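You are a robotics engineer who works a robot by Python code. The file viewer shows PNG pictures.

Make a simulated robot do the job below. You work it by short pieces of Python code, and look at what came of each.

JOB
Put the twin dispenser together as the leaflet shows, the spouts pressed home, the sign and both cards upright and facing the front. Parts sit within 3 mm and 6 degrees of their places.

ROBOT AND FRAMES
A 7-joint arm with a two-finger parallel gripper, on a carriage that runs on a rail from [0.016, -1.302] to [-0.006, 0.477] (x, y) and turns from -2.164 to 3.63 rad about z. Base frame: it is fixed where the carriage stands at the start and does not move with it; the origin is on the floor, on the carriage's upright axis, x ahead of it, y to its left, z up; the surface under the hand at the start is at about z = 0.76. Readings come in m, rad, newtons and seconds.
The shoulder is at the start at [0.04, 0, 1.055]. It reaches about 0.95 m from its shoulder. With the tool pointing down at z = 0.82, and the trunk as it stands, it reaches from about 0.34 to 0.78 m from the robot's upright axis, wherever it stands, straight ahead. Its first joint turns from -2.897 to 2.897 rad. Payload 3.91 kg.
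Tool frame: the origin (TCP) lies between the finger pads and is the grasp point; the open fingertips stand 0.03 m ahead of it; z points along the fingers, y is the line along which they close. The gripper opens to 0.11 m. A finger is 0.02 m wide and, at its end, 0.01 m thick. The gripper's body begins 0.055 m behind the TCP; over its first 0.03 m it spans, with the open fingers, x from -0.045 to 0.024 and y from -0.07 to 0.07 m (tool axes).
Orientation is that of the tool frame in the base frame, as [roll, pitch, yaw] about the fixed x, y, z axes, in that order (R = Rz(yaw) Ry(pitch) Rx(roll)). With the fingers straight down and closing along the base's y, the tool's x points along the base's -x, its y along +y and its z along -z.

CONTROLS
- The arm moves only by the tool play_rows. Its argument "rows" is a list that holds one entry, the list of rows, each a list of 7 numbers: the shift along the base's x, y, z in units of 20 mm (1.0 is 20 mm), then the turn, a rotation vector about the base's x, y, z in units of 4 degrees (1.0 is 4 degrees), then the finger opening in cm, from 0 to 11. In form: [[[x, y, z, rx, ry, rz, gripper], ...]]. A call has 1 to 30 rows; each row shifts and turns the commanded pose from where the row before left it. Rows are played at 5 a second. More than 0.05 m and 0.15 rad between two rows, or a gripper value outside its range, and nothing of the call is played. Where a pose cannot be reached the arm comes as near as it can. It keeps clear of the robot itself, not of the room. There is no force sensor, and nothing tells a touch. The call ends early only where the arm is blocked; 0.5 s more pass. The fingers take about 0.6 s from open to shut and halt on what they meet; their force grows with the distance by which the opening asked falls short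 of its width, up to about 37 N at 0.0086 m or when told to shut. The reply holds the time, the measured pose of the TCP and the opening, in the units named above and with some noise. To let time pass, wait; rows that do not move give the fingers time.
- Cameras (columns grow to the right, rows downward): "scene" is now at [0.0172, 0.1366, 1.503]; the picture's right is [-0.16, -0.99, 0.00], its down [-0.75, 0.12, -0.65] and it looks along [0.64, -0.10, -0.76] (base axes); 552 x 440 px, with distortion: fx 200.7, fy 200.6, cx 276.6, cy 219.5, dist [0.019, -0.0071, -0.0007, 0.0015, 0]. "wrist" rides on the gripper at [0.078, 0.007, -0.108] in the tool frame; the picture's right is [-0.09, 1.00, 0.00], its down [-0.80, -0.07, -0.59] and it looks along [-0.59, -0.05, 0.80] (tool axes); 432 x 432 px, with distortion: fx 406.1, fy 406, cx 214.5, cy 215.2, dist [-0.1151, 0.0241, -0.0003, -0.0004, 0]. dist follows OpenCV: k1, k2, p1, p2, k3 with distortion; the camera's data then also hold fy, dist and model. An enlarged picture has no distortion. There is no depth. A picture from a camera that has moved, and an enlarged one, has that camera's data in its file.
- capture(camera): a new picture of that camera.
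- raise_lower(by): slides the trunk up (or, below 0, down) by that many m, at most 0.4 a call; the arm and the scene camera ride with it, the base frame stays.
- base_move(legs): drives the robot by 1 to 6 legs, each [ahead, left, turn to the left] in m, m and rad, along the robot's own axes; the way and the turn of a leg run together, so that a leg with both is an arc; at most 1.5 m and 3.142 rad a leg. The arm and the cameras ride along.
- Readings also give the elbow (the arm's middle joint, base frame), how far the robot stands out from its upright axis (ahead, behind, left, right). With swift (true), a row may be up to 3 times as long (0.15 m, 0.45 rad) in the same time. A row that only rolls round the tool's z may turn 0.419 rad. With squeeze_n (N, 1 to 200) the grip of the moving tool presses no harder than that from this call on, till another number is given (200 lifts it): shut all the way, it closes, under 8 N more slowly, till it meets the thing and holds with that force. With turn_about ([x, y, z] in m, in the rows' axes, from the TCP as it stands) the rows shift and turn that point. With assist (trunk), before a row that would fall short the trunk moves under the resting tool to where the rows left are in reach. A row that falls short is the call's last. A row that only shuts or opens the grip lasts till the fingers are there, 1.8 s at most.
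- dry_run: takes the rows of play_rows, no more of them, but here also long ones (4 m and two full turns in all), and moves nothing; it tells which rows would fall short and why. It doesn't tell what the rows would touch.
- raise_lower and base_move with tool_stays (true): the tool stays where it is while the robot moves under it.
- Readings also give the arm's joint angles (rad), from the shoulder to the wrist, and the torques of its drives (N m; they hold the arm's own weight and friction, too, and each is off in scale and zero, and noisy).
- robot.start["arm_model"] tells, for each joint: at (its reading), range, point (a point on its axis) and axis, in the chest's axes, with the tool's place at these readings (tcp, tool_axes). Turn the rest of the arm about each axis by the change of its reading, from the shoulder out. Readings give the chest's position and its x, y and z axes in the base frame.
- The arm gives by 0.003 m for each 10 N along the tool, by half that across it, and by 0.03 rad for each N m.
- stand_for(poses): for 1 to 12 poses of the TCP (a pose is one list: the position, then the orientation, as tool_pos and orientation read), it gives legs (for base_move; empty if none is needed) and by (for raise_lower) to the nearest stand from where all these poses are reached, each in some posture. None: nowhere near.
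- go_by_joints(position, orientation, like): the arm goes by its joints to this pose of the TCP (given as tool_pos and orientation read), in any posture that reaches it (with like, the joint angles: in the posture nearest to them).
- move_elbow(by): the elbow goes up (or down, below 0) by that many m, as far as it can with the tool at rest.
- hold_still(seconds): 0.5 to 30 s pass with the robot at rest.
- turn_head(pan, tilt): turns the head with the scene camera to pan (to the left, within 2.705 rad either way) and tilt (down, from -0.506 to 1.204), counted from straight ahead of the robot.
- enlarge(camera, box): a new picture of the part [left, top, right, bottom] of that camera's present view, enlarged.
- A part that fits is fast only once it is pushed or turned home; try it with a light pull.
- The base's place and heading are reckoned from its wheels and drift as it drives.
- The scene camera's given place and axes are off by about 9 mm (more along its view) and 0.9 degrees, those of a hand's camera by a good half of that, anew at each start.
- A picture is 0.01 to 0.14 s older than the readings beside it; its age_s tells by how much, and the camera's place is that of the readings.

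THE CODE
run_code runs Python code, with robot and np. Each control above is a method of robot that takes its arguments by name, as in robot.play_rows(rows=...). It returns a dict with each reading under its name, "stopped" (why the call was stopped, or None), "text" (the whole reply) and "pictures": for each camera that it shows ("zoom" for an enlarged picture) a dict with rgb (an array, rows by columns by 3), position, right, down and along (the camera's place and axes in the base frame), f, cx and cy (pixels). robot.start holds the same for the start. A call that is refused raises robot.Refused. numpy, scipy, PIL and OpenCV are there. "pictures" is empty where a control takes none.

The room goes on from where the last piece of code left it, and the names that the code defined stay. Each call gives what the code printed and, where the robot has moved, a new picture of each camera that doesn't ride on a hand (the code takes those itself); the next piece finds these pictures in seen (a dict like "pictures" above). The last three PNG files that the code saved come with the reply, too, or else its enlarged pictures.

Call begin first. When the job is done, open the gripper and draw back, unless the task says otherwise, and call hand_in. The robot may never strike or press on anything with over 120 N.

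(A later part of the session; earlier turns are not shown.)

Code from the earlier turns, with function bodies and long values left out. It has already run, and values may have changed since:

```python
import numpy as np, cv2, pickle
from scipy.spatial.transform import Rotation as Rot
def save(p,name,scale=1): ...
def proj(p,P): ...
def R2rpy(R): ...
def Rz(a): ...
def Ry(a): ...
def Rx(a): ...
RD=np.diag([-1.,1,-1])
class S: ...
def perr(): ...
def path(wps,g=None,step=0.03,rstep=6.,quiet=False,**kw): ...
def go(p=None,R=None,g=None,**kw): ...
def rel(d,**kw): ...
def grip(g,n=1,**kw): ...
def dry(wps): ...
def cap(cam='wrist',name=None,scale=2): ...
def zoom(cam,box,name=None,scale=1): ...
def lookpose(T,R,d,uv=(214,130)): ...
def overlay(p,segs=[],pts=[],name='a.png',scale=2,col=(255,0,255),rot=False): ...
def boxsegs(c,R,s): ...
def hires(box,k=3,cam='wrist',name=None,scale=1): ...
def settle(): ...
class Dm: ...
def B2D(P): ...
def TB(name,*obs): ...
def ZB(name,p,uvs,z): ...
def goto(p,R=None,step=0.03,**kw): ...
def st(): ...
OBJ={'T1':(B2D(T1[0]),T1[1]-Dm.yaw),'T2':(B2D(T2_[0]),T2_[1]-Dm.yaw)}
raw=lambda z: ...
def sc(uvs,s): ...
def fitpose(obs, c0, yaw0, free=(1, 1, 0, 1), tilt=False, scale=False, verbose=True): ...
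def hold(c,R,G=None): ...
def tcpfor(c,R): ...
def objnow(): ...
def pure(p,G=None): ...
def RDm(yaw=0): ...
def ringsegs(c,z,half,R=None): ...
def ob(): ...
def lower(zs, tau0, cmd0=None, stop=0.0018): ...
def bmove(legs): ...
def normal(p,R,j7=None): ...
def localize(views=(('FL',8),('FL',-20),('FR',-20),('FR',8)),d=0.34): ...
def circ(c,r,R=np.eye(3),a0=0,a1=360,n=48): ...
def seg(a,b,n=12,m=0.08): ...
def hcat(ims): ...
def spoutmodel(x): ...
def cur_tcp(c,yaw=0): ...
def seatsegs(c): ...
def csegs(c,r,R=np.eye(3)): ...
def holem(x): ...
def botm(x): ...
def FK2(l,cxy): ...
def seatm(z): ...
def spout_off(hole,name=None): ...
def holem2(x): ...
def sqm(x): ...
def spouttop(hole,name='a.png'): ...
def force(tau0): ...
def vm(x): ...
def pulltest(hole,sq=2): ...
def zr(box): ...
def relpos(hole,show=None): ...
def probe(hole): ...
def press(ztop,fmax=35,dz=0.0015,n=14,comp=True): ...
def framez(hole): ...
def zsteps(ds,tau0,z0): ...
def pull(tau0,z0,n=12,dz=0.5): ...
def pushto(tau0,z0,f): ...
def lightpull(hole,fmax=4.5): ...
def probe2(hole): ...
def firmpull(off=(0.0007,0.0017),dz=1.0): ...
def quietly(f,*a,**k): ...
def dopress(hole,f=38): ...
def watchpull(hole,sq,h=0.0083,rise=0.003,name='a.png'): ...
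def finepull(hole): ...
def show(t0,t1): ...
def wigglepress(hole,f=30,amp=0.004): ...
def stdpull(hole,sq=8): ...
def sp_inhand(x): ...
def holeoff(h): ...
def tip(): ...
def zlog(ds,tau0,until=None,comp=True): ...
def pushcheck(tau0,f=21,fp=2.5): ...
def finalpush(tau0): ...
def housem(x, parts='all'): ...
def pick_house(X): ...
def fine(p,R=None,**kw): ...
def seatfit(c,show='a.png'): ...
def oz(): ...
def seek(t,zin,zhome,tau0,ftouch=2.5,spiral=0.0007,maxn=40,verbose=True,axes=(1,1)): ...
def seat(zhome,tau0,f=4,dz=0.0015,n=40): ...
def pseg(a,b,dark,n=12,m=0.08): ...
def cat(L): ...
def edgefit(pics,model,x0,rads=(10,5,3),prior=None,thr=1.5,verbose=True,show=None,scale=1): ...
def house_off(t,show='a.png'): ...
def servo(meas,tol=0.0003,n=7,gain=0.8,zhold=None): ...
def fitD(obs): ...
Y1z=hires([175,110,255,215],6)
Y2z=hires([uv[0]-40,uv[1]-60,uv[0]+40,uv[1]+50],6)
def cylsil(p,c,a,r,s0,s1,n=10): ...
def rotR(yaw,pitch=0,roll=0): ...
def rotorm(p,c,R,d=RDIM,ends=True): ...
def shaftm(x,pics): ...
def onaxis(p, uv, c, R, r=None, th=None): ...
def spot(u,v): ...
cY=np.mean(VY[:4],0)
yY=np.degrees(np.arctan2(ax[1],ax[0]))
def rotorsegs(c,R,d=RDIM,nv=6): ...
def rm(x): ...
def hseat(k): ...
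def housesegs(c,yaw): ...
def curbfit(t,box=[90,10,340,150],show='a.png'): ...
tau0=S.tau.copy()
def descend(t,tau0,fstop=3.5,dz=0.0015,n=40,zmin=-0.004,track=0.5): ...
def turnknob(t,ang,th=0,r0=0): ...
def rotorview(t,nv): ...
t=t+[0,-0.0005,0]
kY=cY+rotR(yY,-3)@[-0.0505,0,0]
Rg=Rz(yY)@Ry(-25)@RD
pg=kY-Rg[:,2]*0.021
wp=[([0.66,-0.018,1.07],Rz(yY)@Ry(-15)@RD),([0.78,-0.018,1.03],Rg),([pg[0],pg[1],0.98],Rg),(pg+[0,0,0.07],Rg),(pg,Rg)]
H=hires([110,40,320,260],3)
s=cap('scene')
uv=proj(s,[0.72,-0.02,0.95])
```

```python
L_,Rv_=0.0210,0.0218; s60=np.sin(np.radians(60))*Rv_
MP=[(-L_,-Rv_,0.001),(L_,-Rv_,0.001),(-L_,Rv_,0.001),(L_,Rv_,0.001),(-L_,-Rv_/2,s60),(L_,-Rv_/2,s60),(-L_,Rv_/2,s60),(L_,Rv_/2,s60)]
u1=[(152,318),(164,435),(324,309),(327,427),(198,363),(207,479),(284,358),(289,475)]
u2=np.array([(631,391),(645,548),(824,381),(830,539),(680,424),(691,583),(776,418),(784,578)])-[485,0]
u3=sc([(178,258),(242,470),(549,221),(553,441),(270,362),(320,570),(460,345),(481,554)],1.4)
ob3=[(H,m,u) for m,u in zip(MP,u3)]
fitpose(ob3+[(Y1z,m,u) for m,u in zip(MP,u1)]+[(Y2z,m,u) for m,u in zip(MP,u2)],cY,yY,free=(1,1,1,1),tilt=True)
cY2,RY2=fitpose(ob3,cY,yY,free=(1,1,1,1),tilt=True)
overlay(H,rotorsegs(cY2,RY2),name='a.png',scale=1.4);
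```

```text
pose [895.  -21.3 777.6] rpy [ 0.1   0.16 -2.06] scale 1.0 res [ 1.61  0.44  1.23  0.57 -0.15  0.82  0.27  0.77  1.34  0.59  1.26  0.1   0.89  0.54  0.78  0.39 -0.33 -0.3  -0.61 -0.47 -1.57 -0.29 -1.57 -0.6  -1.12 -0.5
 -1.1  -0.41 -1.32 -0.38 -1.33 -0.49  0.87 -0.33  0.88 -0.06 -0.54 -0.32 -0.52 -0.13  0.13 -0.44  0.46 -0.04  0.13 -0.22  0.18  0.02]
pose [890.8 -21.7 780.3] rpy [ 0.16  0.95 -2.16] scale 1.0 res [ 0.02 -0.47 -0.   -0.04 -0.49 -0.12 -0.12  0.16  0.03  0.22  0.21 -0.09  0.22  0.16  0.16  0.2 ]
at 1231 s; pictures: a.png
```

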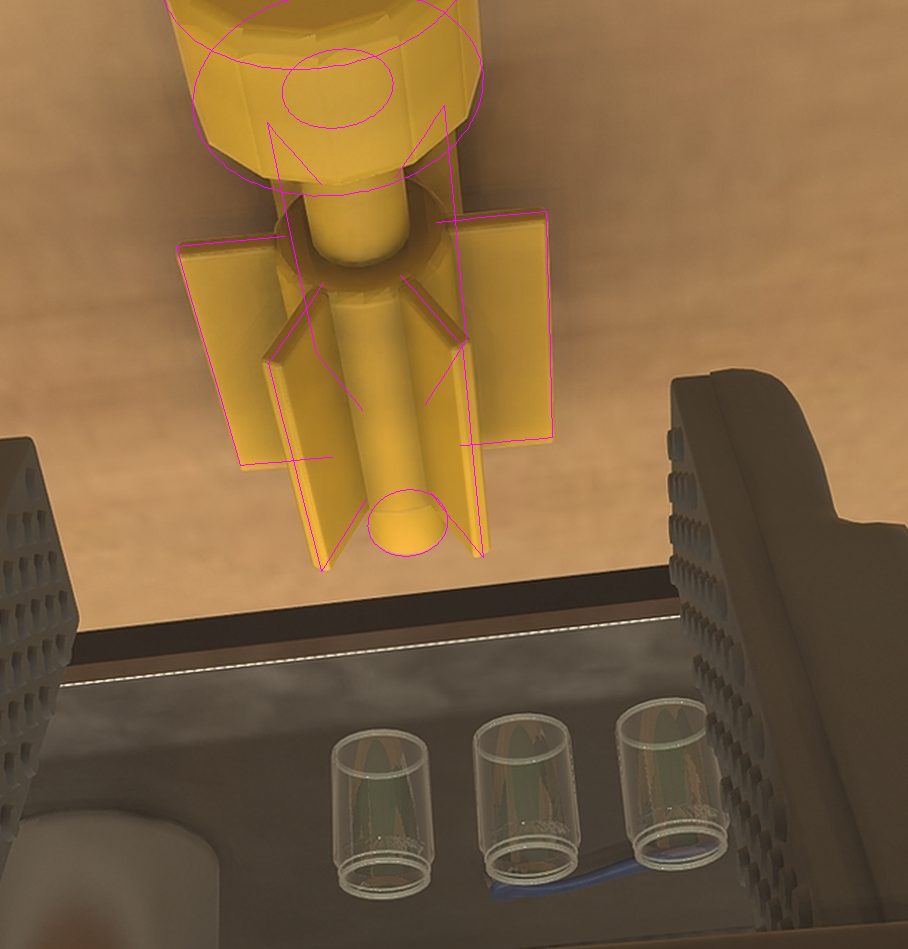

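```python
cY2,RY2=fitpose(ob3,[0.893,-0.0215,0.7792],yY); kY=cY2+RY2@[-0.0505,0,0]; yY2=np.degrees(R2rpy(RY2)[2])
Rg=Rz(yY2)@Ry(-25)@RD; pg=kY-Rg[:,2]*0.021; tau0=S.tau.copy()
for h in (0.045,0.03,0.015):
    go(pg+[0,0,h],Rg,step=0.008,quiet=True); print(np.round(force(tau0),1),np.round(perr()[0],1))
goto(pg,Rg,step=0.005); print(np.round(force(tau0),1)); st()
grip(0.0,squeeze_n=30); settle(); G0=(S.p.copy(),S.R.copy())
H0=hires([110,100,320,260],3)
rel([0,0,0.006],step=0.003,quiet=True); rel([0,0,0.06],step=0.012); settle(); print(S.w)
H=hires([110,100,320,260],3)
hcat([overlay(pure(H0),rotorsegs(cY2,RY2),name=None,scale=1.1),overlay(pure(H,G0),rotorsegs(cY2,RY2),name=None,scale=1.1)]).save('a.png')
```

```text
pose [892.3 -21.9 779.2] rpy [ 0.    0.   -2.18] scale 1.0 res [ 0.26 -0.42  0.12  0.3  -0.74 -0.11 -0.29  0.45  0.16 -0.13  0.28 -0.02  0.12 -0.22  0.1   0.24]
[-0.5  0.   0.5] [-0.1  0.6 -2.7]
[-0.3  0.   0.2] [ 1.2  0.7 -1.2]
[-0.8 -0.1  0.8] [ 0.4  1.4 -0.5]
fine err [ 0.15 -1.1   0.57] [-0.04 -0.    0.13] cmd off [-0.9 -1.7  0.4] w 0.0556
[-0.4 -0.   0.4]
q [-0.049  1.368 -0.014  0.756 -0.04   0.583  0.112] tau [  0.36 -29.31   0.73  -7.78  -0.03  -0.5    0.06] elbow [0.4202, -0.0305, 1.1431] chest [0.0011, -0.0475, 1.1025]
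grip 0.0307
at [ 0.832  -0.0204  0.8638] err mm [-0.1  0.8 -0.9] deg [0.16 0.12 0.08] w 0.0307
0.0307
at 1241 s; pictures: scene, a.png
```

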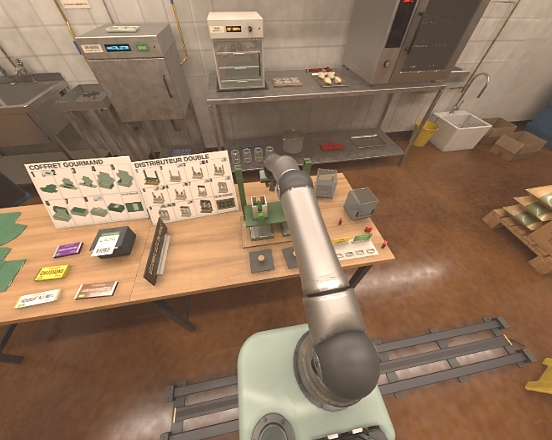

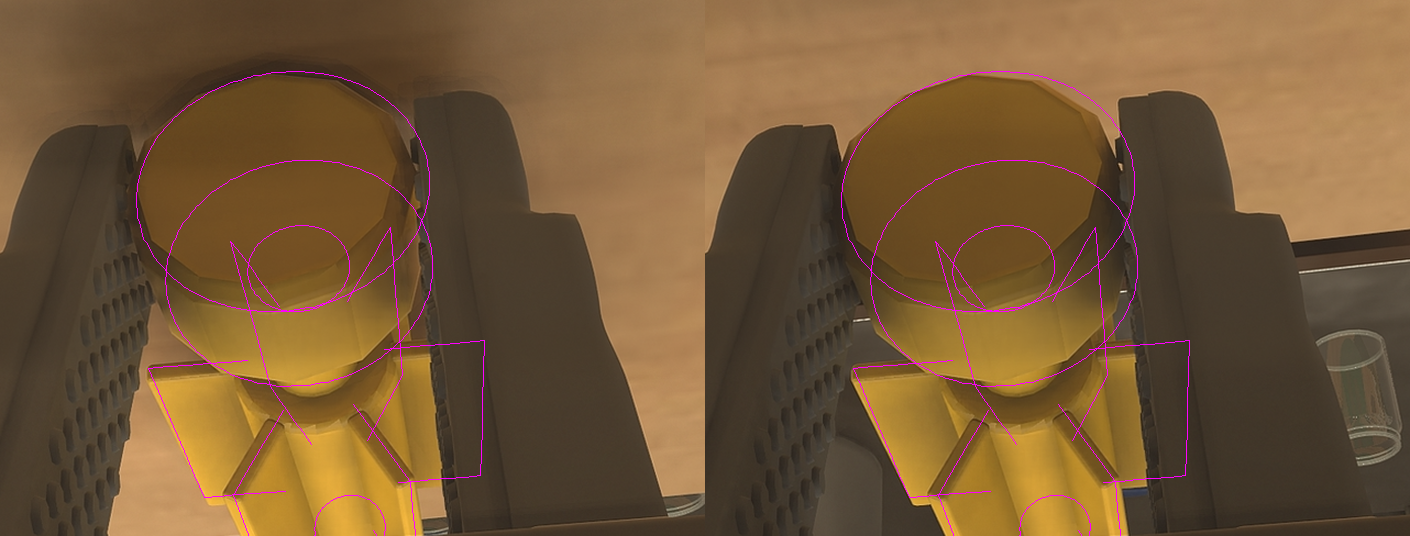

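```python
Hp=pure(H,G0)
def rm(x):
    R=rotR(x[2],0); c=cY2+R@[x[0],x[1],0]; P=lambda *a:c+R@np.array(a); L=[]
    L+=[seg(P(-L_,-0.0220,0.001),P(L_*0.9,-0.0220,0.001),14),seg(P(-L_,-0.0215,-0.001),P(-L_,-0.013,-0.001),8)]
    for g in(1,-1):
        u=np.array([0,g*0.5,0.866]); n=np.array([0,g*0.866,-0.5]); L.append(seg(P(*(u*0.0218+n*0.0011+[-0.019,0,0])),P(*(u*0.0218+n*0.0011+[-0.010,0,0])),8))
    L+=[circ(c+R[:,0]*-0.042,0.0153,R@Ry(90),130,230,16)]
    return [cat(L)]
x=edgefit([Hp],rm,[0,-0.0002,yY2+0.8],rads=(8,5,3),prior=[.001,.002,1],show='b.png',scale=2)
a0=-G0[1][:,0]; print('tool yaw',np.degrees(np.arctan2(a0[1],a0[0])),'knob in tool',G0[1].T@(cY2+rotR(x[2])@[x[0]-0.05,x[1],0]-G0[0]))
hold(cY2+rotR(x[2])@[x[0],x[1],0],rotR(x[2]),G0)
tR=hseat('R')
wp=[([S.cp[0],S.cp[1],1.0],None),([0.78,-0.018,1.05],None),([0.60,-0.02,1.07],None),([0.52,-0.02,1.06],None),tcpfor(tR+[-0.01,0,0.10],RDm()),tcpfor(tR+[0,0,0.08],RDm())]; dry(wp)
path(wp[:3],step=0.02); st(); path(wp[3:],step=0.02); settle(); st()
H=pure(hires([60,0,370,260],3)); overlay(H,housesegs(tR+[0,0,0.042],Dm.yaw),name='a.png',scale=1.0);
```

```text
fit [-0.0005 -0.0001 -0.7583] n 54 med mm 0.136 inl 0.98
tool yaw -2.027015169491257 knob in tool [ 0.0004 -0.0003  0.0214]
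in hand [-44.9   0.8  42.6]
every row is in reach
at [ 0.5999 -0.02    1.0679] err mm [-0.1  0.  -2.1] deg [0.08 0.14 0.11] w 0.0307
q [-0.099  0.353 -0.04   1.881 -0.063  0.476  0.148] tau [  0.63 -17.02   0.69  -7.99   0.03  -0.42   0.06] elbow [0.2092, -0.0315, 1.4491] chest [0.0014, -0.0475, 1.1025]
at [ 0.5523 -0.0902  1.0176] err mm [ 0.4 -0.1 -1.4] deg [-0.07  0.18 -0.23] w 0.0307
q [ 0.127  0.333  0.037  2.084  0.075  0.291 -0.152] tau [  0.27 -16.24   0.62  -6.83  -0.01  -0.45   0.11] elbow [0.1976, -0.066, 1.4489] chest [0.0011, -0.0475, 1.1025]
at 1248 s; pictures: scene, b.png, a.png
```

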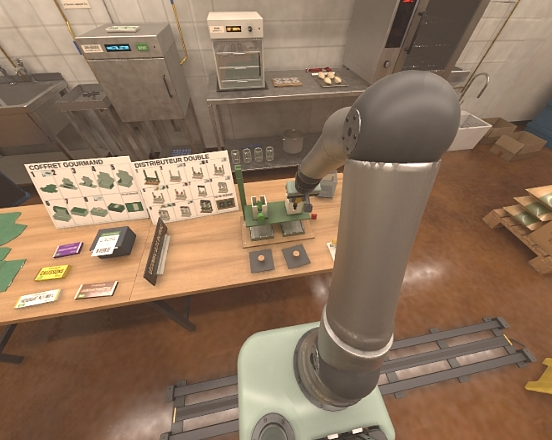

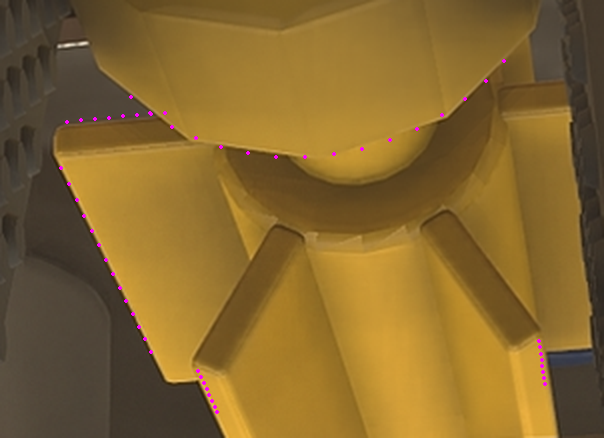

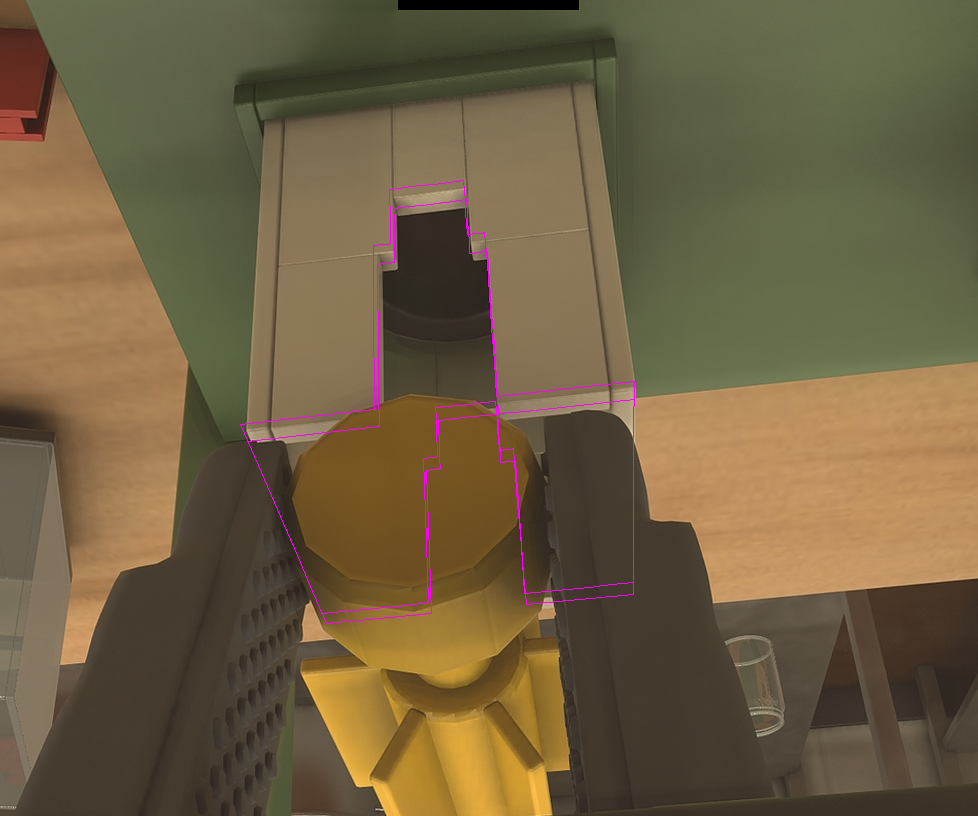

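```python
t=tR+[0.0003,0.0003,0]
goto(*tcpfor(t+[0,0,0.066],RDm()),step=0.006); tau0=S.tau.copy()
for h in (0.056,0.046,0.036,0.026,0.018):
    go(*tcpfor(t+[0,0,h],RDm()),step=0.005,quiet=True); F=force(tau0); print(np.round((objnow()[0]-t)*1000,1),np.round(F,1))
    assert np.abs(F).max()<4
descend(t,tau0)
H=pure(hires([60,40,370,260],3)); overlay(H,housesegs(t+[0,0,0.042],Dm.yaw),name='a.png',scale=1.0);
```

```text
fine err [-0.37 -0.78 -0.5 ] [-0.12 -0.23 -0.2 ] cmd off [-0.1 -0.9  1.1] w 0.0307
[ 0.6  0.3 55.9] [ 0.7 -0.1 -1. ]
[ 0.5  1.  45.3] [ 0.9  0.1 -0.9]
[ 1.1  0.8 36.7] [ 1.4  0.1 -1.6]
[ 1.3  0.3 26.2] [ 1.  -0.  -0.6]
[ 1.   0.2 18.7] [ 1.  -0.1 -0.9]
[(1.0, 0.2, 18.7, [1, 0, -1]), (1.3, 1.1, 16.5, [2, 0, -2]), (0.8, 0.3, 15.4, [2, 0, -2]), (0.9, 0.1, 13.9, [2, 0, -2]), (-0.7, 1.3, 11.1, [2, 0, -2]), (0.6, 0.1, 10.5, [2, 0, -3]), (0.7, -0.8, 9.1, [2, 0, -2]), (0.8, -1.0, 7.7, [1, 0, -1]), (-0.1, 0.0, 5.4, [2, 0, -2]), (0.6, 0.9, 4.3, [2, 0, -2]), (0.6, -0.2, 2.8, [2, 0, -2]), (1.7, -0.3, 1.3, [3, 0, -4]), (2.2, 0.7, 0.9, [3, 0, -3]), (3.1, 0.7, 0.1, [1, 0, 3]), (2.9, 0.8, -0.0, [5, 1, 3]), (2.8, -0.0, 0.2, [1, 2, 8])]
at 1262 s; pictures: scene, a.png
```

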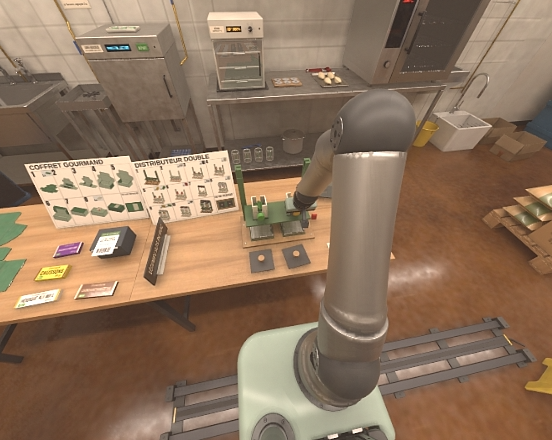

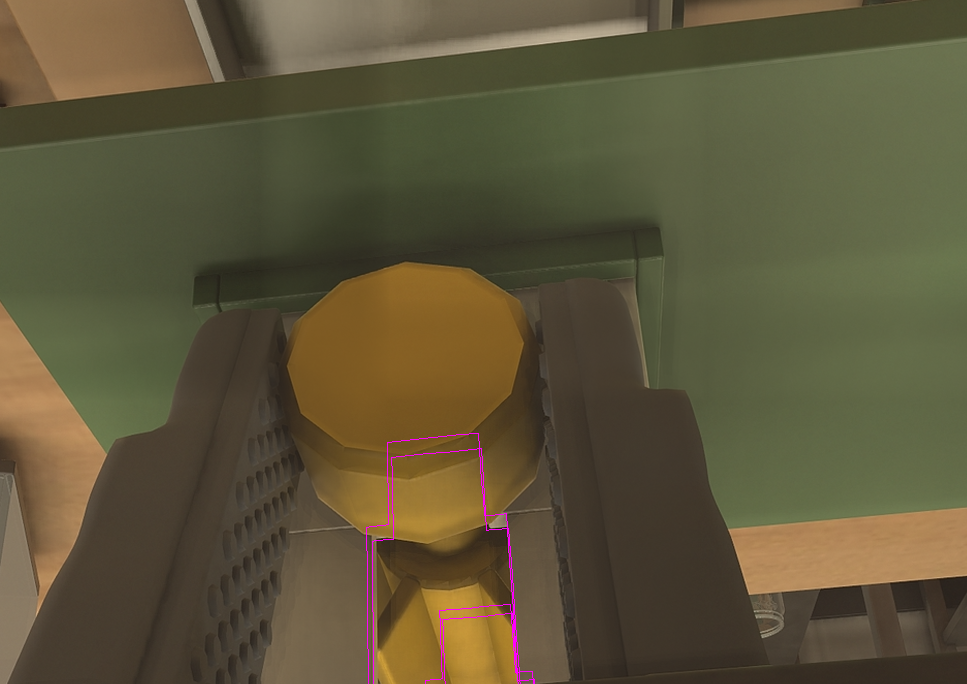

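```python
rel([0,0,0.0035],quiet=True,step=0.002); settle(); print(np.round((objnow()[0]-t)*1000,1))
p,R=tcpfor(t+[0,0,0.0015],RDm()); fine(p,R,n=4,axes=(1,0,1)); print(np.round((objnow()[0]-t)*1000,1))
rel([0,0,-0.001],quiet=True); settle(); print(np.round((objnow()[0]-t)*1000,1))
grip(0.045,squeeze_n=200); rel([-0.005,0,0.03],step=0.008,quiet=True); rel([0,0,0.06],quiet=True)
H=rotorview(t,6); OBJ['tR']=B2D(t)
```

```text
[ 2.5 -0.9  0.6]
fine err [-0.18 -0.53 -0.54] [-0.06  0.15 -0.11] cmd off [-0.4 -1.8  0.3] w 0.0307
[-0.2 -0.7  0.8]
[ 0.1 -0.7  1.1]
grip 0.0449
at 1271 s; pictures: scene, a.png
```

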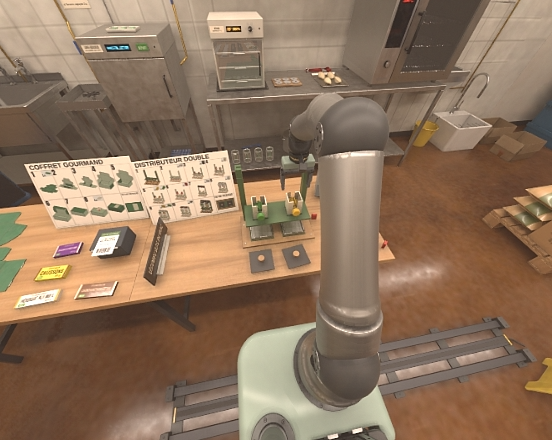

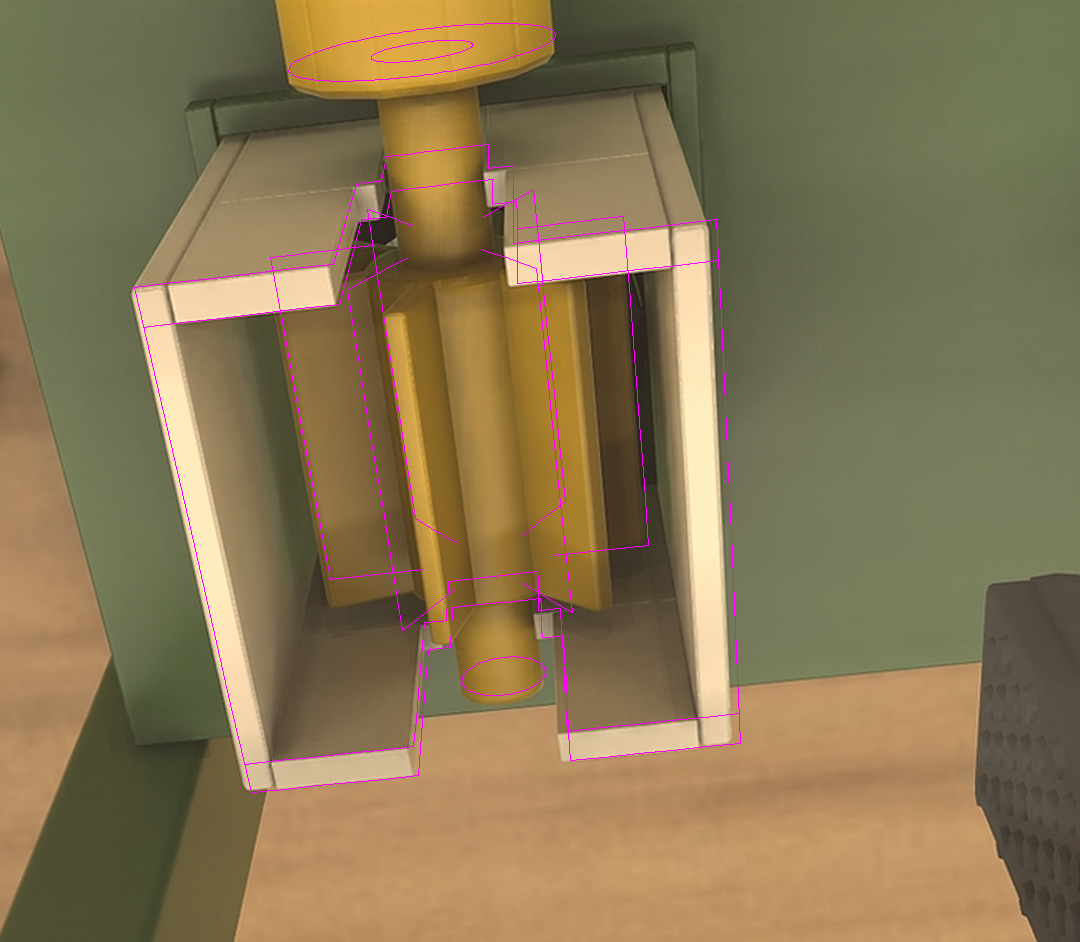

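```python
import inspect
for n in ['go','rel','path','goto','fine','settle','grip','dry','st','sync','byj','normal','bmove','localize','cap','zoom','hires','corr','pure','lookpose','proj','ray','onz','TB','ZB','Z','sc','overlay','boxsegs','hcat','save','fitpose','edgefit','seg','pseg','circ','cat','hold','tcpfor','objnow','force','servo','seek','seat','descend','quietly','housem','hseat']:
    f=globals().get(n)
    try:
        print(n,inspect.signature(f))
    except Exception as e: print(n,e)
print(list(OBJ.keys()))
st()
p=cap('scene','s')
```

```text
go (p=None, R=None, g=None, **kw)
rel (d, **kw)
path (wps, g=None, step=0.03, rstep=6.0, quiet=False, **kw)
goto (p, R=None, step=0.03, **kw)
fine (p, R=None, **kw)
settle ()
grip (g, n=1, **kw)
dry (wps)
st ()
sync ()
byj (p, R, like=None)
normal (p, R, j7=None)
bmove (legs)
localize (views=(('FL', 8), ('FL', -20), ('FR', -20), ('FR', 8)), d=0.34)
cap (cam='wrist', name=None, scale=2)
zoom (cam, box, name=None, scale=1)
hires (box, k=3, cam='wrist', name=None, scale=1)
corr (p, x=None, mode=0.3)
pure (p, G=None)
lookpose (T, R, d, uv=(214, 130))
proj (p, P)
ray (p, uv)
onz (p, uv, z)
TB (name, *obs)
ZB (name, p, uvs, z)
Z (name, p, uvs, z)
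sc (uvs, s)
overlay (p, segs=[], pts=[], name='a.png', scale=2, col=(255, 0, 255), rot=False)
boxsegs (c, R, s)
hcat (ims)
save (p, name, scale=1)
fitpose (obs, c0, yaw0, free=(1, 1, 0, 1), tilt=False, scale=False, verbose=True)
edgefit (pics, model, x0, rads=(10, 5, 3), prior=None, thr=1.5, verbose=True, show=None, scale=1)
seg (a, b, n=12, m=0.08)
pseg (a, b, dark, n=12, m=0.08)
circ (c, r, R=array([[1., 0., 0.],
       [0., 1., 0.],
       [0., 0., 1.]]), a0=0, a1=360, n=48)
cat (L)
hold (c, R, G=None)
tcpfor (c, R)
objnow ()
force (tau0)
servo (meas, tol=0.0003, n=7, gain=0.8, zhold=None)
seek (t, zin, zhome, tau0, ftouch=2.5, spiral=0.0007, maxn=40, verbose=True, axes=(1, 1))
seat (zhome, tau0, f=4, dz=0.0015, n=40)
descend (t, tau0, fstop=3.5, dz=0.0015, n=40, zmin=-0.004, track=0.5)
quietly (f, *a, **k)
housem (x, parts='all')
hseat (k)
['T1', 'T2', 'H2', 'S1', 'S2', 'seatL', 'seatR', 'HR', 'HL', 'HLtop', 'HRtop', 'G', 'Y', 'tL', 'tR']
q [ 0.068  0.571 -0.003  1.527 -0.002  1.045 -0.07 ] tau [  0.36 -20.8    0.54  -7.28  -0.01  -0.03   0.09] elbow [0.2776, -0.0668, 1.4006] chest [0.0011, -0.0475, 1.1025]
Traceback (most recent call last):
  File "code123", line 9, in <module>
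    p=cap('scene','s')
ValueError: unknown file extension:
at 1271 s; pictures: none, as the robot has not moved
```

```python
p=cap('scene','s.png')
```

```text
at 1271 s; pictures: s.png
```

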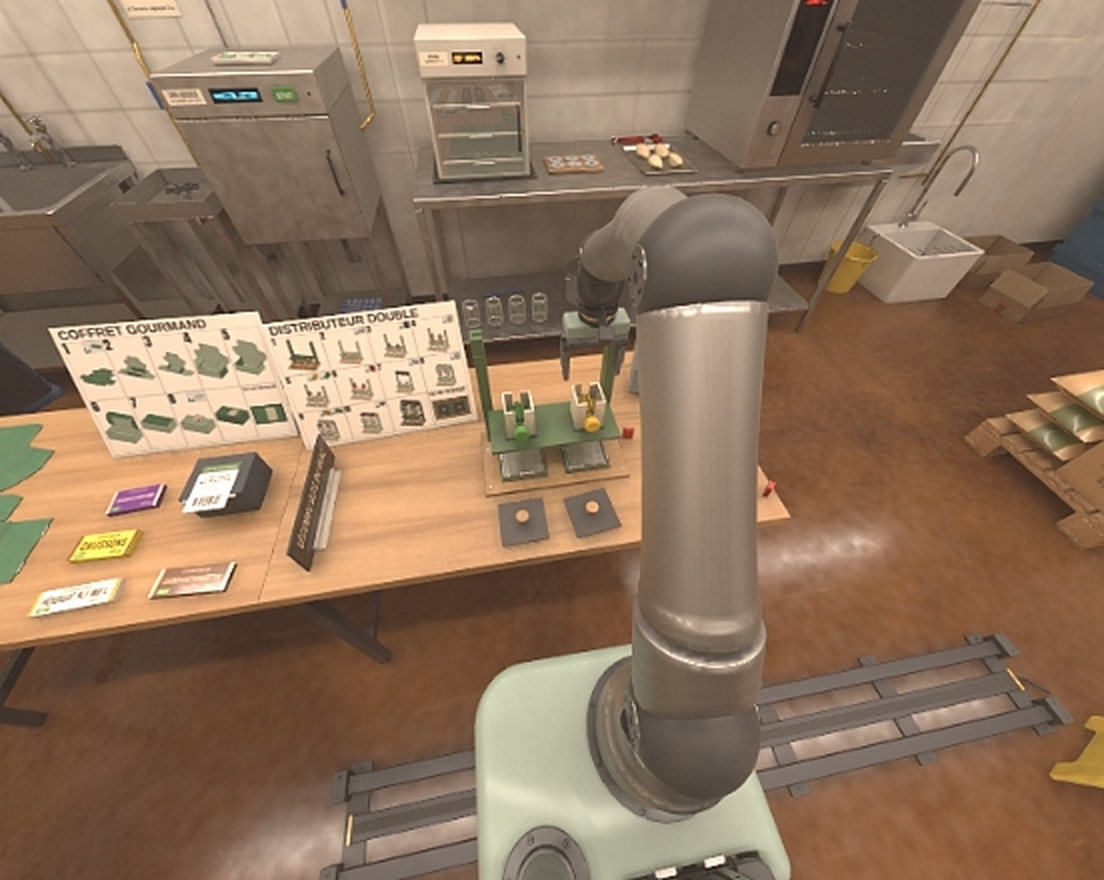

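```python
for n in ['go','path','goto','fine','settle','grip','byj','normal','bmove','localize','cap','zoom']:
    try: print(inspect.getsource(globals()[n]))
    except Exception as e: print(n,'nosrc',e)
p=zoom('scene',[135,150,240,225],'a.png',2)
import os; print([f for f in os.listdir('.') if f.endswith('.png')])
```

```text
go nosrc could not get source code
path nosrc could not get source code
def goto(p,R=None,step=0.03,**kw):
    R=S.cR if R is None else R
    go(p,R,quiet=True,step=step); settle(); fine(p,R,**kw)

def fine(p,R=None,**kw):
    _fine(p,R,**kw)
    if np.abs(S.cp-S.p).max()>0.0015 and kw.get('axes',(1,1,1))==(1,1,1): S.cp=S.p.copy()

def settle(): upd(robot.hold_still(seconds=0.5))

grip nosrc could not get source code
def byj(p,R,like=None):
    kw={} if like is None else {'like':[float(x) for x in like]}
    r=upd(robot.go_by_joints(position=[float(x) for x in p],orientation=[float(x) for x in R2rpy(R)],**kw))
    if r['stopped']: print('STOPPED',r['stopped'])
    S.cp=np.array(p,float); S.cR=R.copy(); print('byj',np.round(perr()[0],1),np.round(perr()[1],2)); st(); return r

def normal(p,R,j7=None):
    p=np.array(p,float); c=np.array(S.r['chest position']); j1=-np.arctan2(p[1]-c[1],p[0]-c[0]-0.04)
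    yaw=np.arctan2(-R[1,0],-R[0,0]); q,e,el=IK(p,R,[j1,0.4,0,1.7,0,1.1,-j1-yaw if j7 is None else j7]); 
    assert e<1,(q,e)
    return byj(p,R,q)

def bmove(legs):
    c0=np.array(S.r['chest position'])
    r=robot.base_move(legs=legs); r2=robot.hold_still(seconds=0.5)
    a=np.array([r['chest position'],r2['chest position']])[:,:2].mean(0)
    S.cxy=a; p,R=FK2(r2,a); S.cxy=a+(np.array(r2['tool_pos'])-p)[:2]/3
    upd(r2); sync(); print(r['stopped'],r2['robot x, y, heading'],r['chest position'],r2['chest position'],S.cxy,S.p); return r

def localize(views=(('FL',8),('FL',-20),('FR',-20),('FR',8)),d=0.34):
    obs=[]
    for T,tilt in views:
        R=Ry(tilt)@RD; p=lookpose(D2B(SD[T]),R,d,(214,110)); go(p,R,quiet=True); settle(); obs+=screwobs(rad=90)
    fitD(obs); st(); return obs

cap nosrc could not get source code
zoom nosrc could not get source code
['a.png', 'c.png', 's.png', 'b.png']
at 1271 s; pictures: a.png
```

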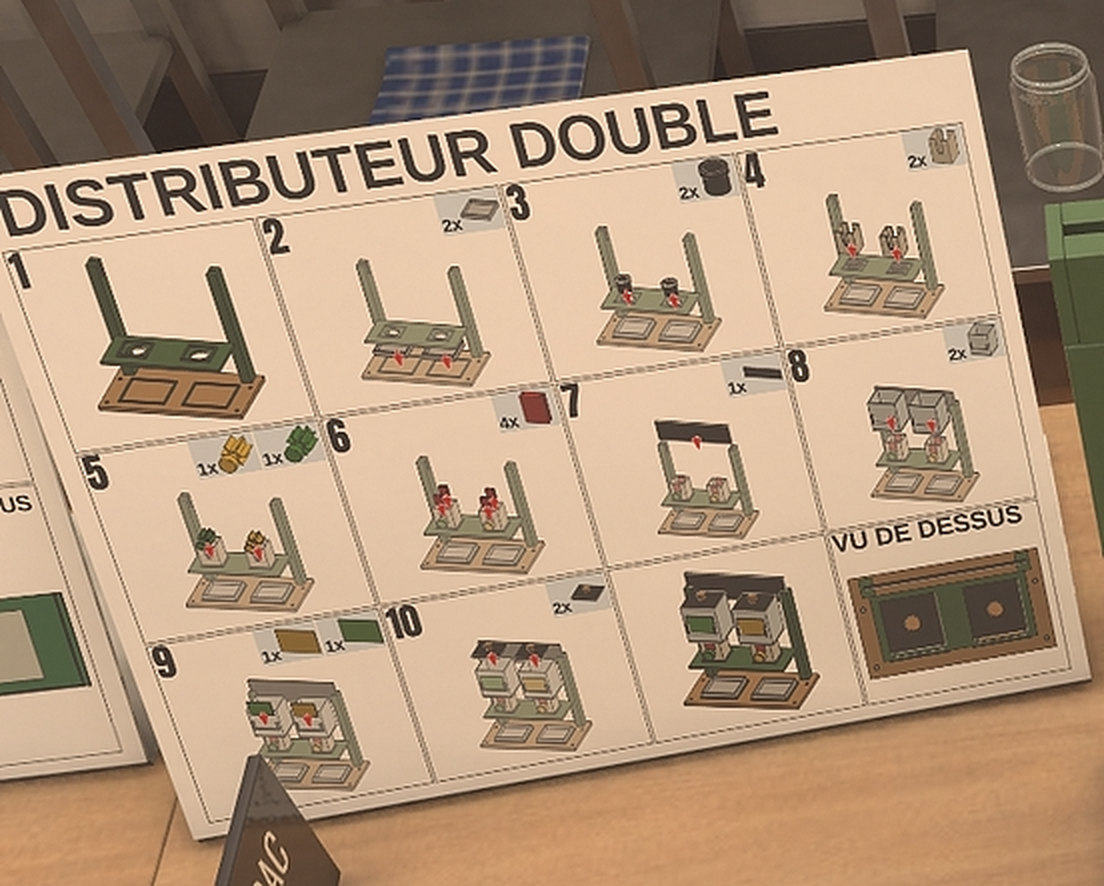

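```python
go([0.55,-0.12,1.08],RD,quiet=True)
R=RD
p0=lookpose([0.60,-0.29,0.78],R,0.40,(214,130)); print(p0)
go(p0,R,quiet=True); settle()
P1=hires([0,0,432,300],3,name='a.png'); st()
```

```text
[ 0.5121 -0.2825  1.0353]
q [ 0.407  0.494 -0.068  1.703  0.038  0.946 -0.49 ] tau [  0.06 -19.29   0.17  -7.    -0.06   0.03   0.14] elbow [0.2348, -0.1345, 1.4178] chest [0.0011, -0.0475, 1.1025]
at 1274 s; pictures: scene, a.png
```

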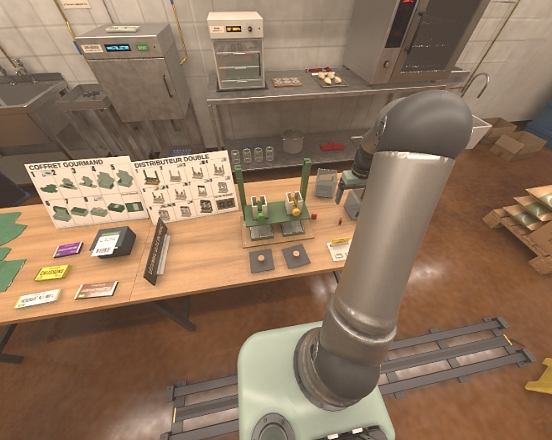

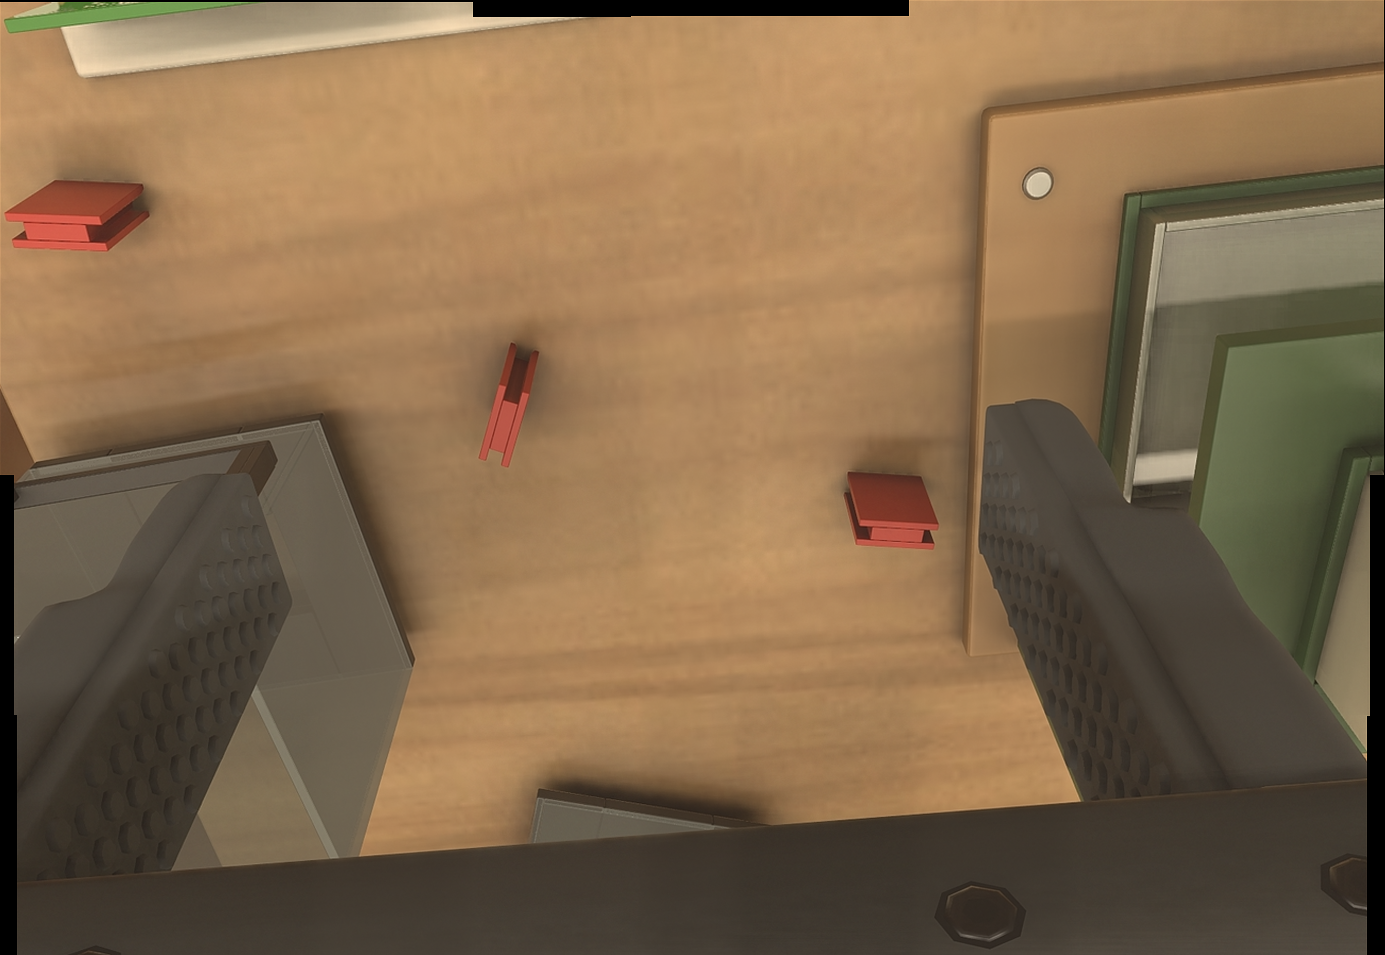

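```python
ZB('c1 foot',P1,[(849,472),(922,477)],0.7597); ZB('c2 foot',P1,[(514,344),(537,351)],0.7597); ZB('c3 foot',P1,[(57,181),(142,184)],0.7597)
ZB('hop2',P1,[(323,415),(415,663),(35,462)],0.7597); ZB('rack',P1,[(82,76),(590,18)],0.7597)
R=RD
p0=lookpose([0.60,-0.31,0.78],R,0.25,(214,110)); print(p0)
go(p0,R,quiet=True); settle()
P2=hires([140,50,290,180],6,name='a.png')
R=Ry(-25)@RD
p0=lookpose([0.60,-0.31,0.78],R,0.30,(214,90))+[0,0.05,0]; print(p0)
```

```text
c1 foot [[636.0, -224.8], [640.4, -199.4]]
c2 foot [[579.5, -332.2], [582.5, -325.2]]
c3 foot [[517.0, -458.3], [520.2, -433.7]]
hop2 [[597.4, -400.0], [700.5, -392.3], [604.5, -502.0]]
rack [[490.3, -440.1], [489.4, -294.8]]
[ 0.585  -0.3092  0.9036]
[ 0.5072 -0.2586  0.9296]
at 1276 s; pictures: scene, a.png
```

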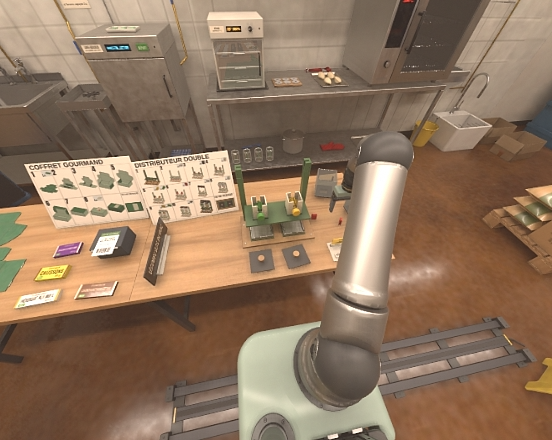

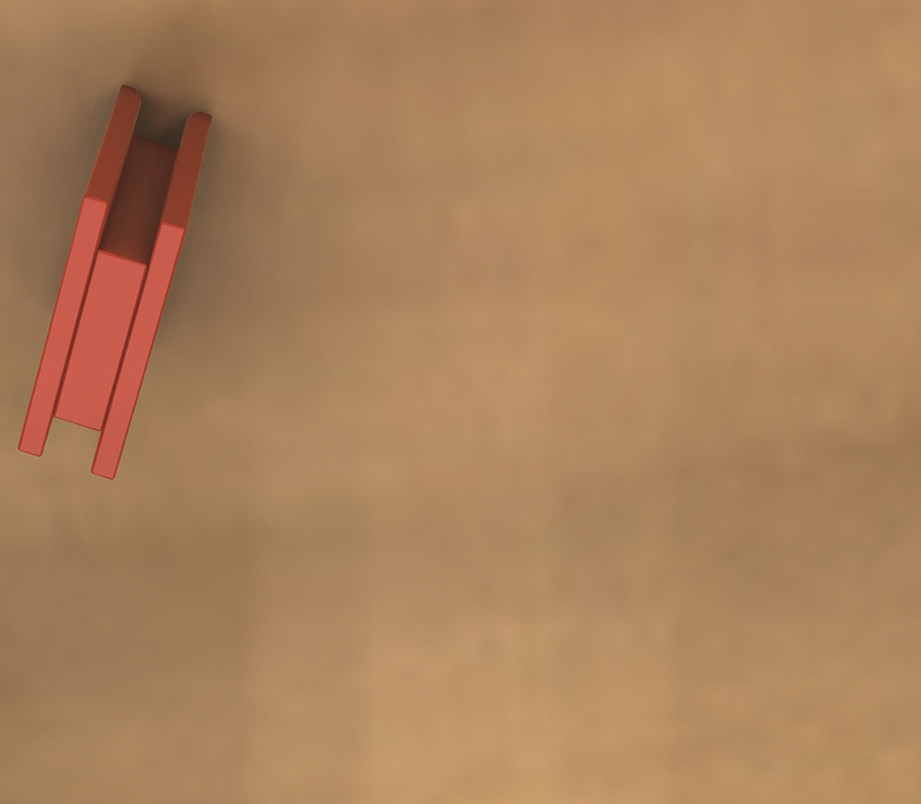

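```python
R=Ry(-30)@RD
p0=lookpose([0.642,-0.212,0.775],R,0.25,(214,110))+[0,-0.04,0]; print(p0)
go(S.cp+[-0.02,0.02,0.03],RD,quiet=True)
go(p0,R,quiet=True); settle()
q=cap('wrist'); u=proj(q,np.array([0.642,-0.212,0.777])); print(u)
P3=hires([u[0]-45,u[1]-50,u[0]+45,u[1]+50],6,name='a.png',scale=1.5)
u=proj(q,np.array([0.594,-0.333,0.777])); print(u)
P4=hires([max(0,u[0]-50),max(0,u[1]-55),u[0]+50,u[1]+55],6,name='b.png',scale=1.3); st()
```

```text
[ 0.5672 -0.2512  0.8745]
[282.5139 107.7653]
[51.5197 70.3172]
q [ 0.759  0.771  0.384  1.965  0.204 -0.014 -0.744] tau [  0.22 -19.9    3.59  -5.07  -0.04  -0.3    0.1 ] elbow [0.2605, -0.2377, 1.3504] chest [0.0011, -0.0475, 1.1025]
at 1279 s; pictures: scene, a.png, b.png
```

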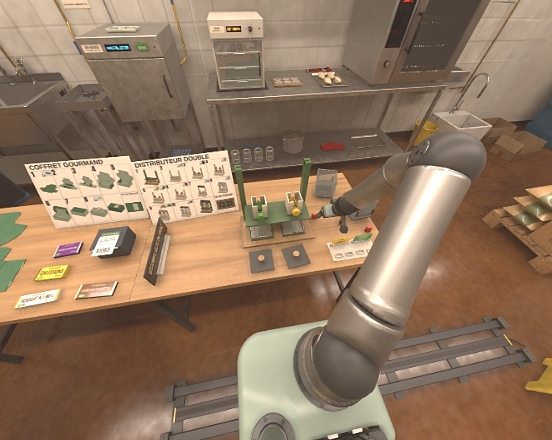

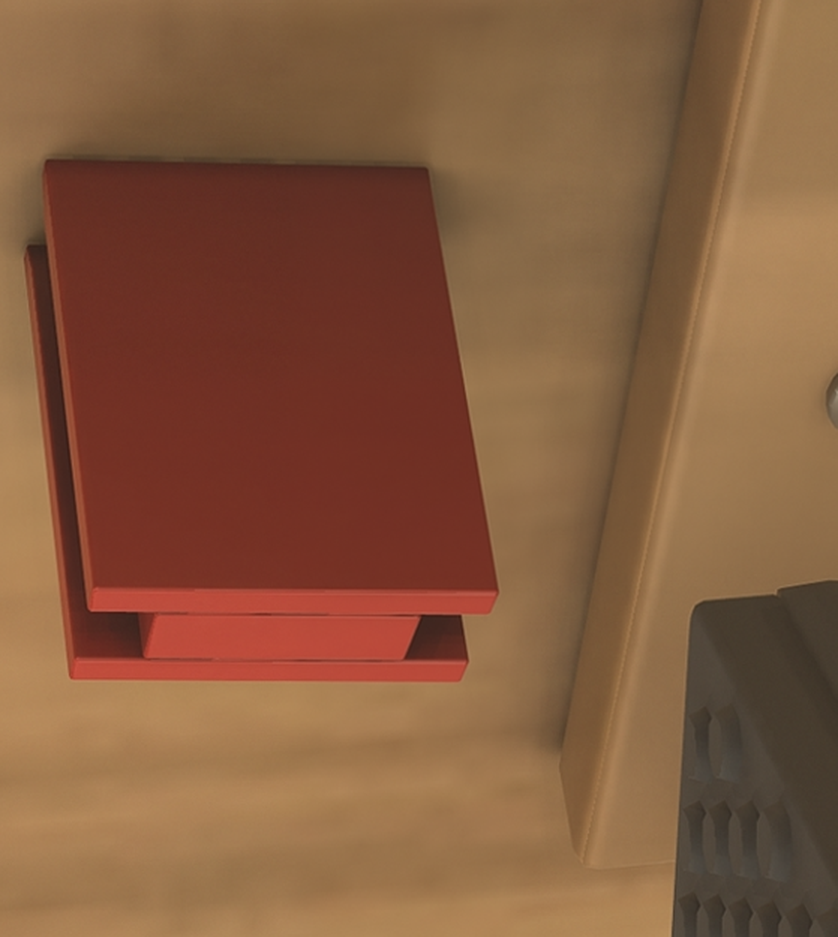

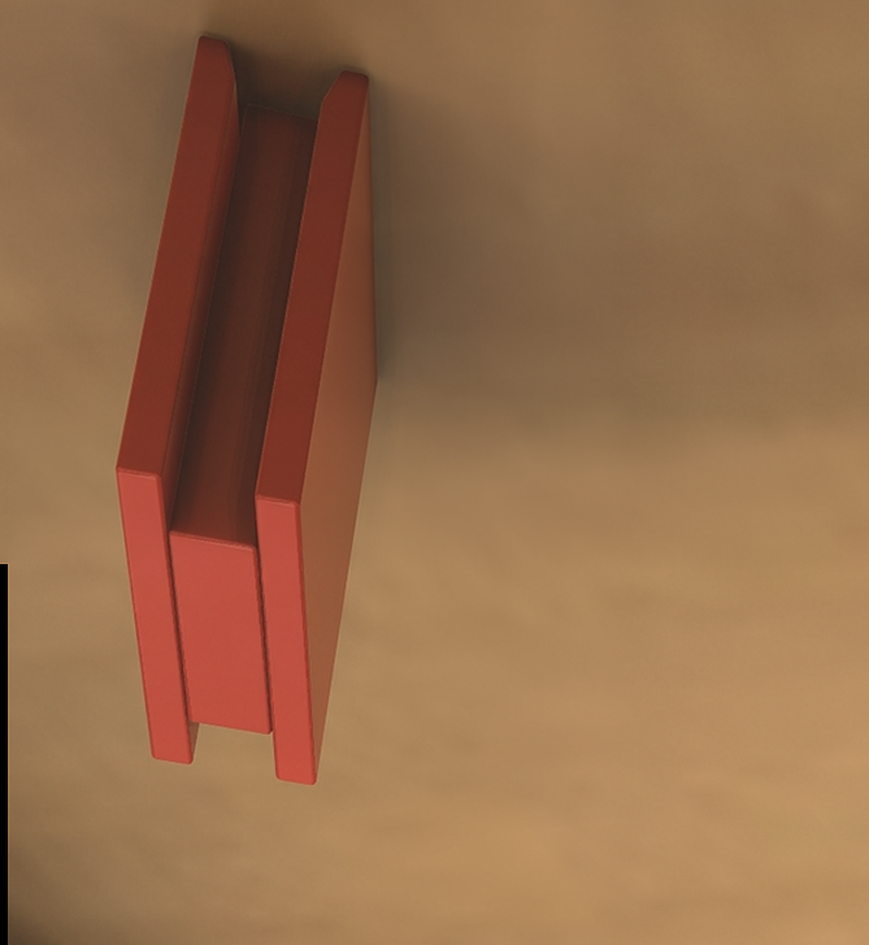

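```python
go(S.cp+[0,0,0.05],quiet=True); go([0.56,-0.26,0.97],RD,quiet=True)
A=TB('c2 near-left top',(P2,(85,197)),(P4,sc([(117,468)],1.3)[0]))
B=TB('c2 near-right top',(P2,(185,228)),(P4,sc([(301,502)],1.3)[0]))
C=TB('c2 far-left top',(P2,(18,450)),(P4,sc([(152,759)],1.3)[0]))
Dd=TB('c2 far-right top',(P2,(114,480)),(P4,sc([(316,785)],1.3)[0]))
zt=np.mean([A[2],B[2],C[2],Dd[2]])
Q=ZB('flange',P2,[(85,197),(108,203),(162,221),(185,228),(98,250),(147,264),(55,416),(101,431),(18,450),(41,457),(92,474),(114,480)],zt)
n=lambda a,b:round(np.linalg.norm(Q[a]-Q[b])*1000,2)
print('T',n(0,3),'f',n(0,1),n(2,3),'gap',n(1,2),'W',n(0,8),n(3,11),'web',n(4,6),n(5,7),'zt',zt)
Q1=ZB('c1 top',P3,sc([(93,588),(498,591),(72,680),(464,682)],1.5),zt); ZB('c1 foot',P3,sc([(45,159),(429,168)],1.5),0.7597)
```

```text
c2 near-left top [ 579.  -333.1  793.8] [[-1.3, -0.9], [2.0, 0.8]]
c2 near-right top [ 582.8 -324.6  793.8] [[0.0, 0.0], [-0.1, -0.0]]
c2 far-left top [ 602.1 -343.8  794.2] [[-1.1, -0.7], [1.6, 0.6]]
c2 far-right top [ 606.1 -335.3  794. ] [[-0.9, -0.6], [1.3, 0.5]]
flange [[579.1, -333.0], [579.8, -331.0], [581.9, -326.5], [582.7, -324.5], [583.9, -332.7], [585.6, -328.5], [599.2, -339.6], [601.1, -335.5], [602.2, -343.7], [603.2, -341.7], [605.3, -337.2], [606.2, -335.2]]
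T 9.2 f 2.08 2.13 gap 5.0 W 25.53 25.76 web 16.76 17.01 zt 0.7939581598969822
c1 top [[635.7, -225.7], [639.9, -200.3], [645.1, -227.0], [649.4, -201.5]]
c1 foot [[635.7, -225.6], [640.1, -200.1]]
at 1282 s; pictures: scene
```

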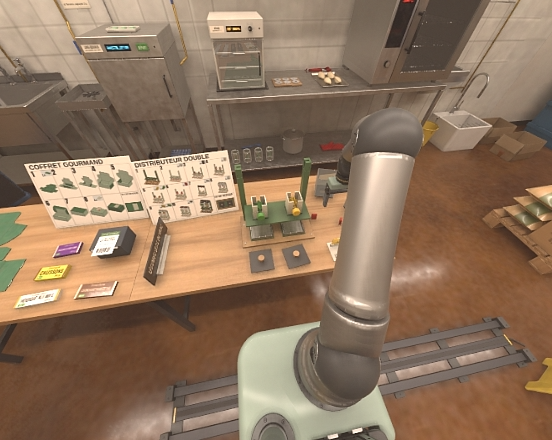

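```python
CW,CT,CG,CH,CWB=0.0257,0.0092,0.0051,0.0342,0.0169
def clipsegs(c,R):
    L=[]
    for s in(1,-1): L+=boxsegs(c+R@[s*(CT+CG)/4,0,-CH/2],R,[(CT-CG)/2,CW,CH])
    return L
def cliptop(x):
    R=Rz(x[3]); c=np.array(x[:3]); P=lambda a,b,h=0:c+R@[a,b,h]; L=[]
    for s in(1,-1):
        L+=[seg(P(s*CT/2,-CW/2),P(s*CT/2,CW/2),12)]
        for k in(1,-1): L+=[seg(P(s*CT/2,k*CW/2),P(s*CG/2,k*CW/2),3,0.3),seg(P(s*CG/2,k*CW/2),P(s*CG/2,k*CWB/2),3,0.25)]
        L+=[seg(P(-CG/2,s*CWB/2),P(CG/2,s*CWB/2),5,0.2)]
    return cat(L)
def around(P,rad=50,k=6,name=None,scale=1):
    q=cap('wrist'); u=proj(q,np.array(P)); r=np.broadcast_to(rad,2)
    return hires([max(0,u[0]-r[0]),max(0,u[1]-r[1]),min(432,u[0]+r[0]),min(432,u[1]+r[1])],k,name=name,scale=scale)
LEAN=15
def cgrasp(c,yaw,depth=0.012):   # yaw: tool yaw
    R=Rz(yaw)@Ry(-LEAN)@RD; tip=np.array(c)-[0,0,depth]; return tip-0.03*R[:,2],R
c1=np.array([0.6425,-0.2136,0.7940]); y1=-9.4
pg,Rg=cgrasp(c1,90+y1)
grip(0.04)
print(dry([(pg+[0,-0.02,0.14],Rg),(pg+[0,0,0.04],Rg),(pg,Rg)]))
go([0.60,-0.26,0.98],RD,quiet=True)
go(pg+[0,-0.03,0.15],Rg,quiet=True); st()
goto(pg+[0,0,0.035],Rg); st()
P5=around(c1-[0,0,0.012],60,name='a.png')
x=edgefit([P5],lambda x:[cliptop(x)],np.r_[c1,y1],rads=(12,6,3),prior=[0.002,0.002,0.0001,2],show='b.png',scale=2)
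```

```text
grip 0.0401
every row is in reach
{'stopped': None, 'text': 'every row is in reach', 'every row is in reach': '', 'pictures': {}}
q [ 0.621  0.915  0.382  1.239 -0.044  1.077 -1.758] tau [  0.05 -24.6    3.38  -7.33   0.24   0.06   0.14] elbow [0.3127, -0.2226, 1.3045] chest [0.0016, -0.0468, 1.1028]
fine err [ 0.2  -0.19 -0.51] [ 0.03 -0.02  0.07] cmd off [ 0.5 -0.5 -0.8] w 0.0401
q [ 0.572  1.068  0.358  1.293 -0.073  0.869 -1.745] tau [  0.36 -25.6    3.44  -6.5    0.1    0.14   0.15] elbow [0.3411, -0.227, 1.2561] chest [0.0016, -0.0468, 1.1028]
fit [ 0.6433 -0.2137  0.794  -9.1151] n 58 med mm 0.035 inl 1.0
at 1290 s; pictures: scene, a.png, b.png
```

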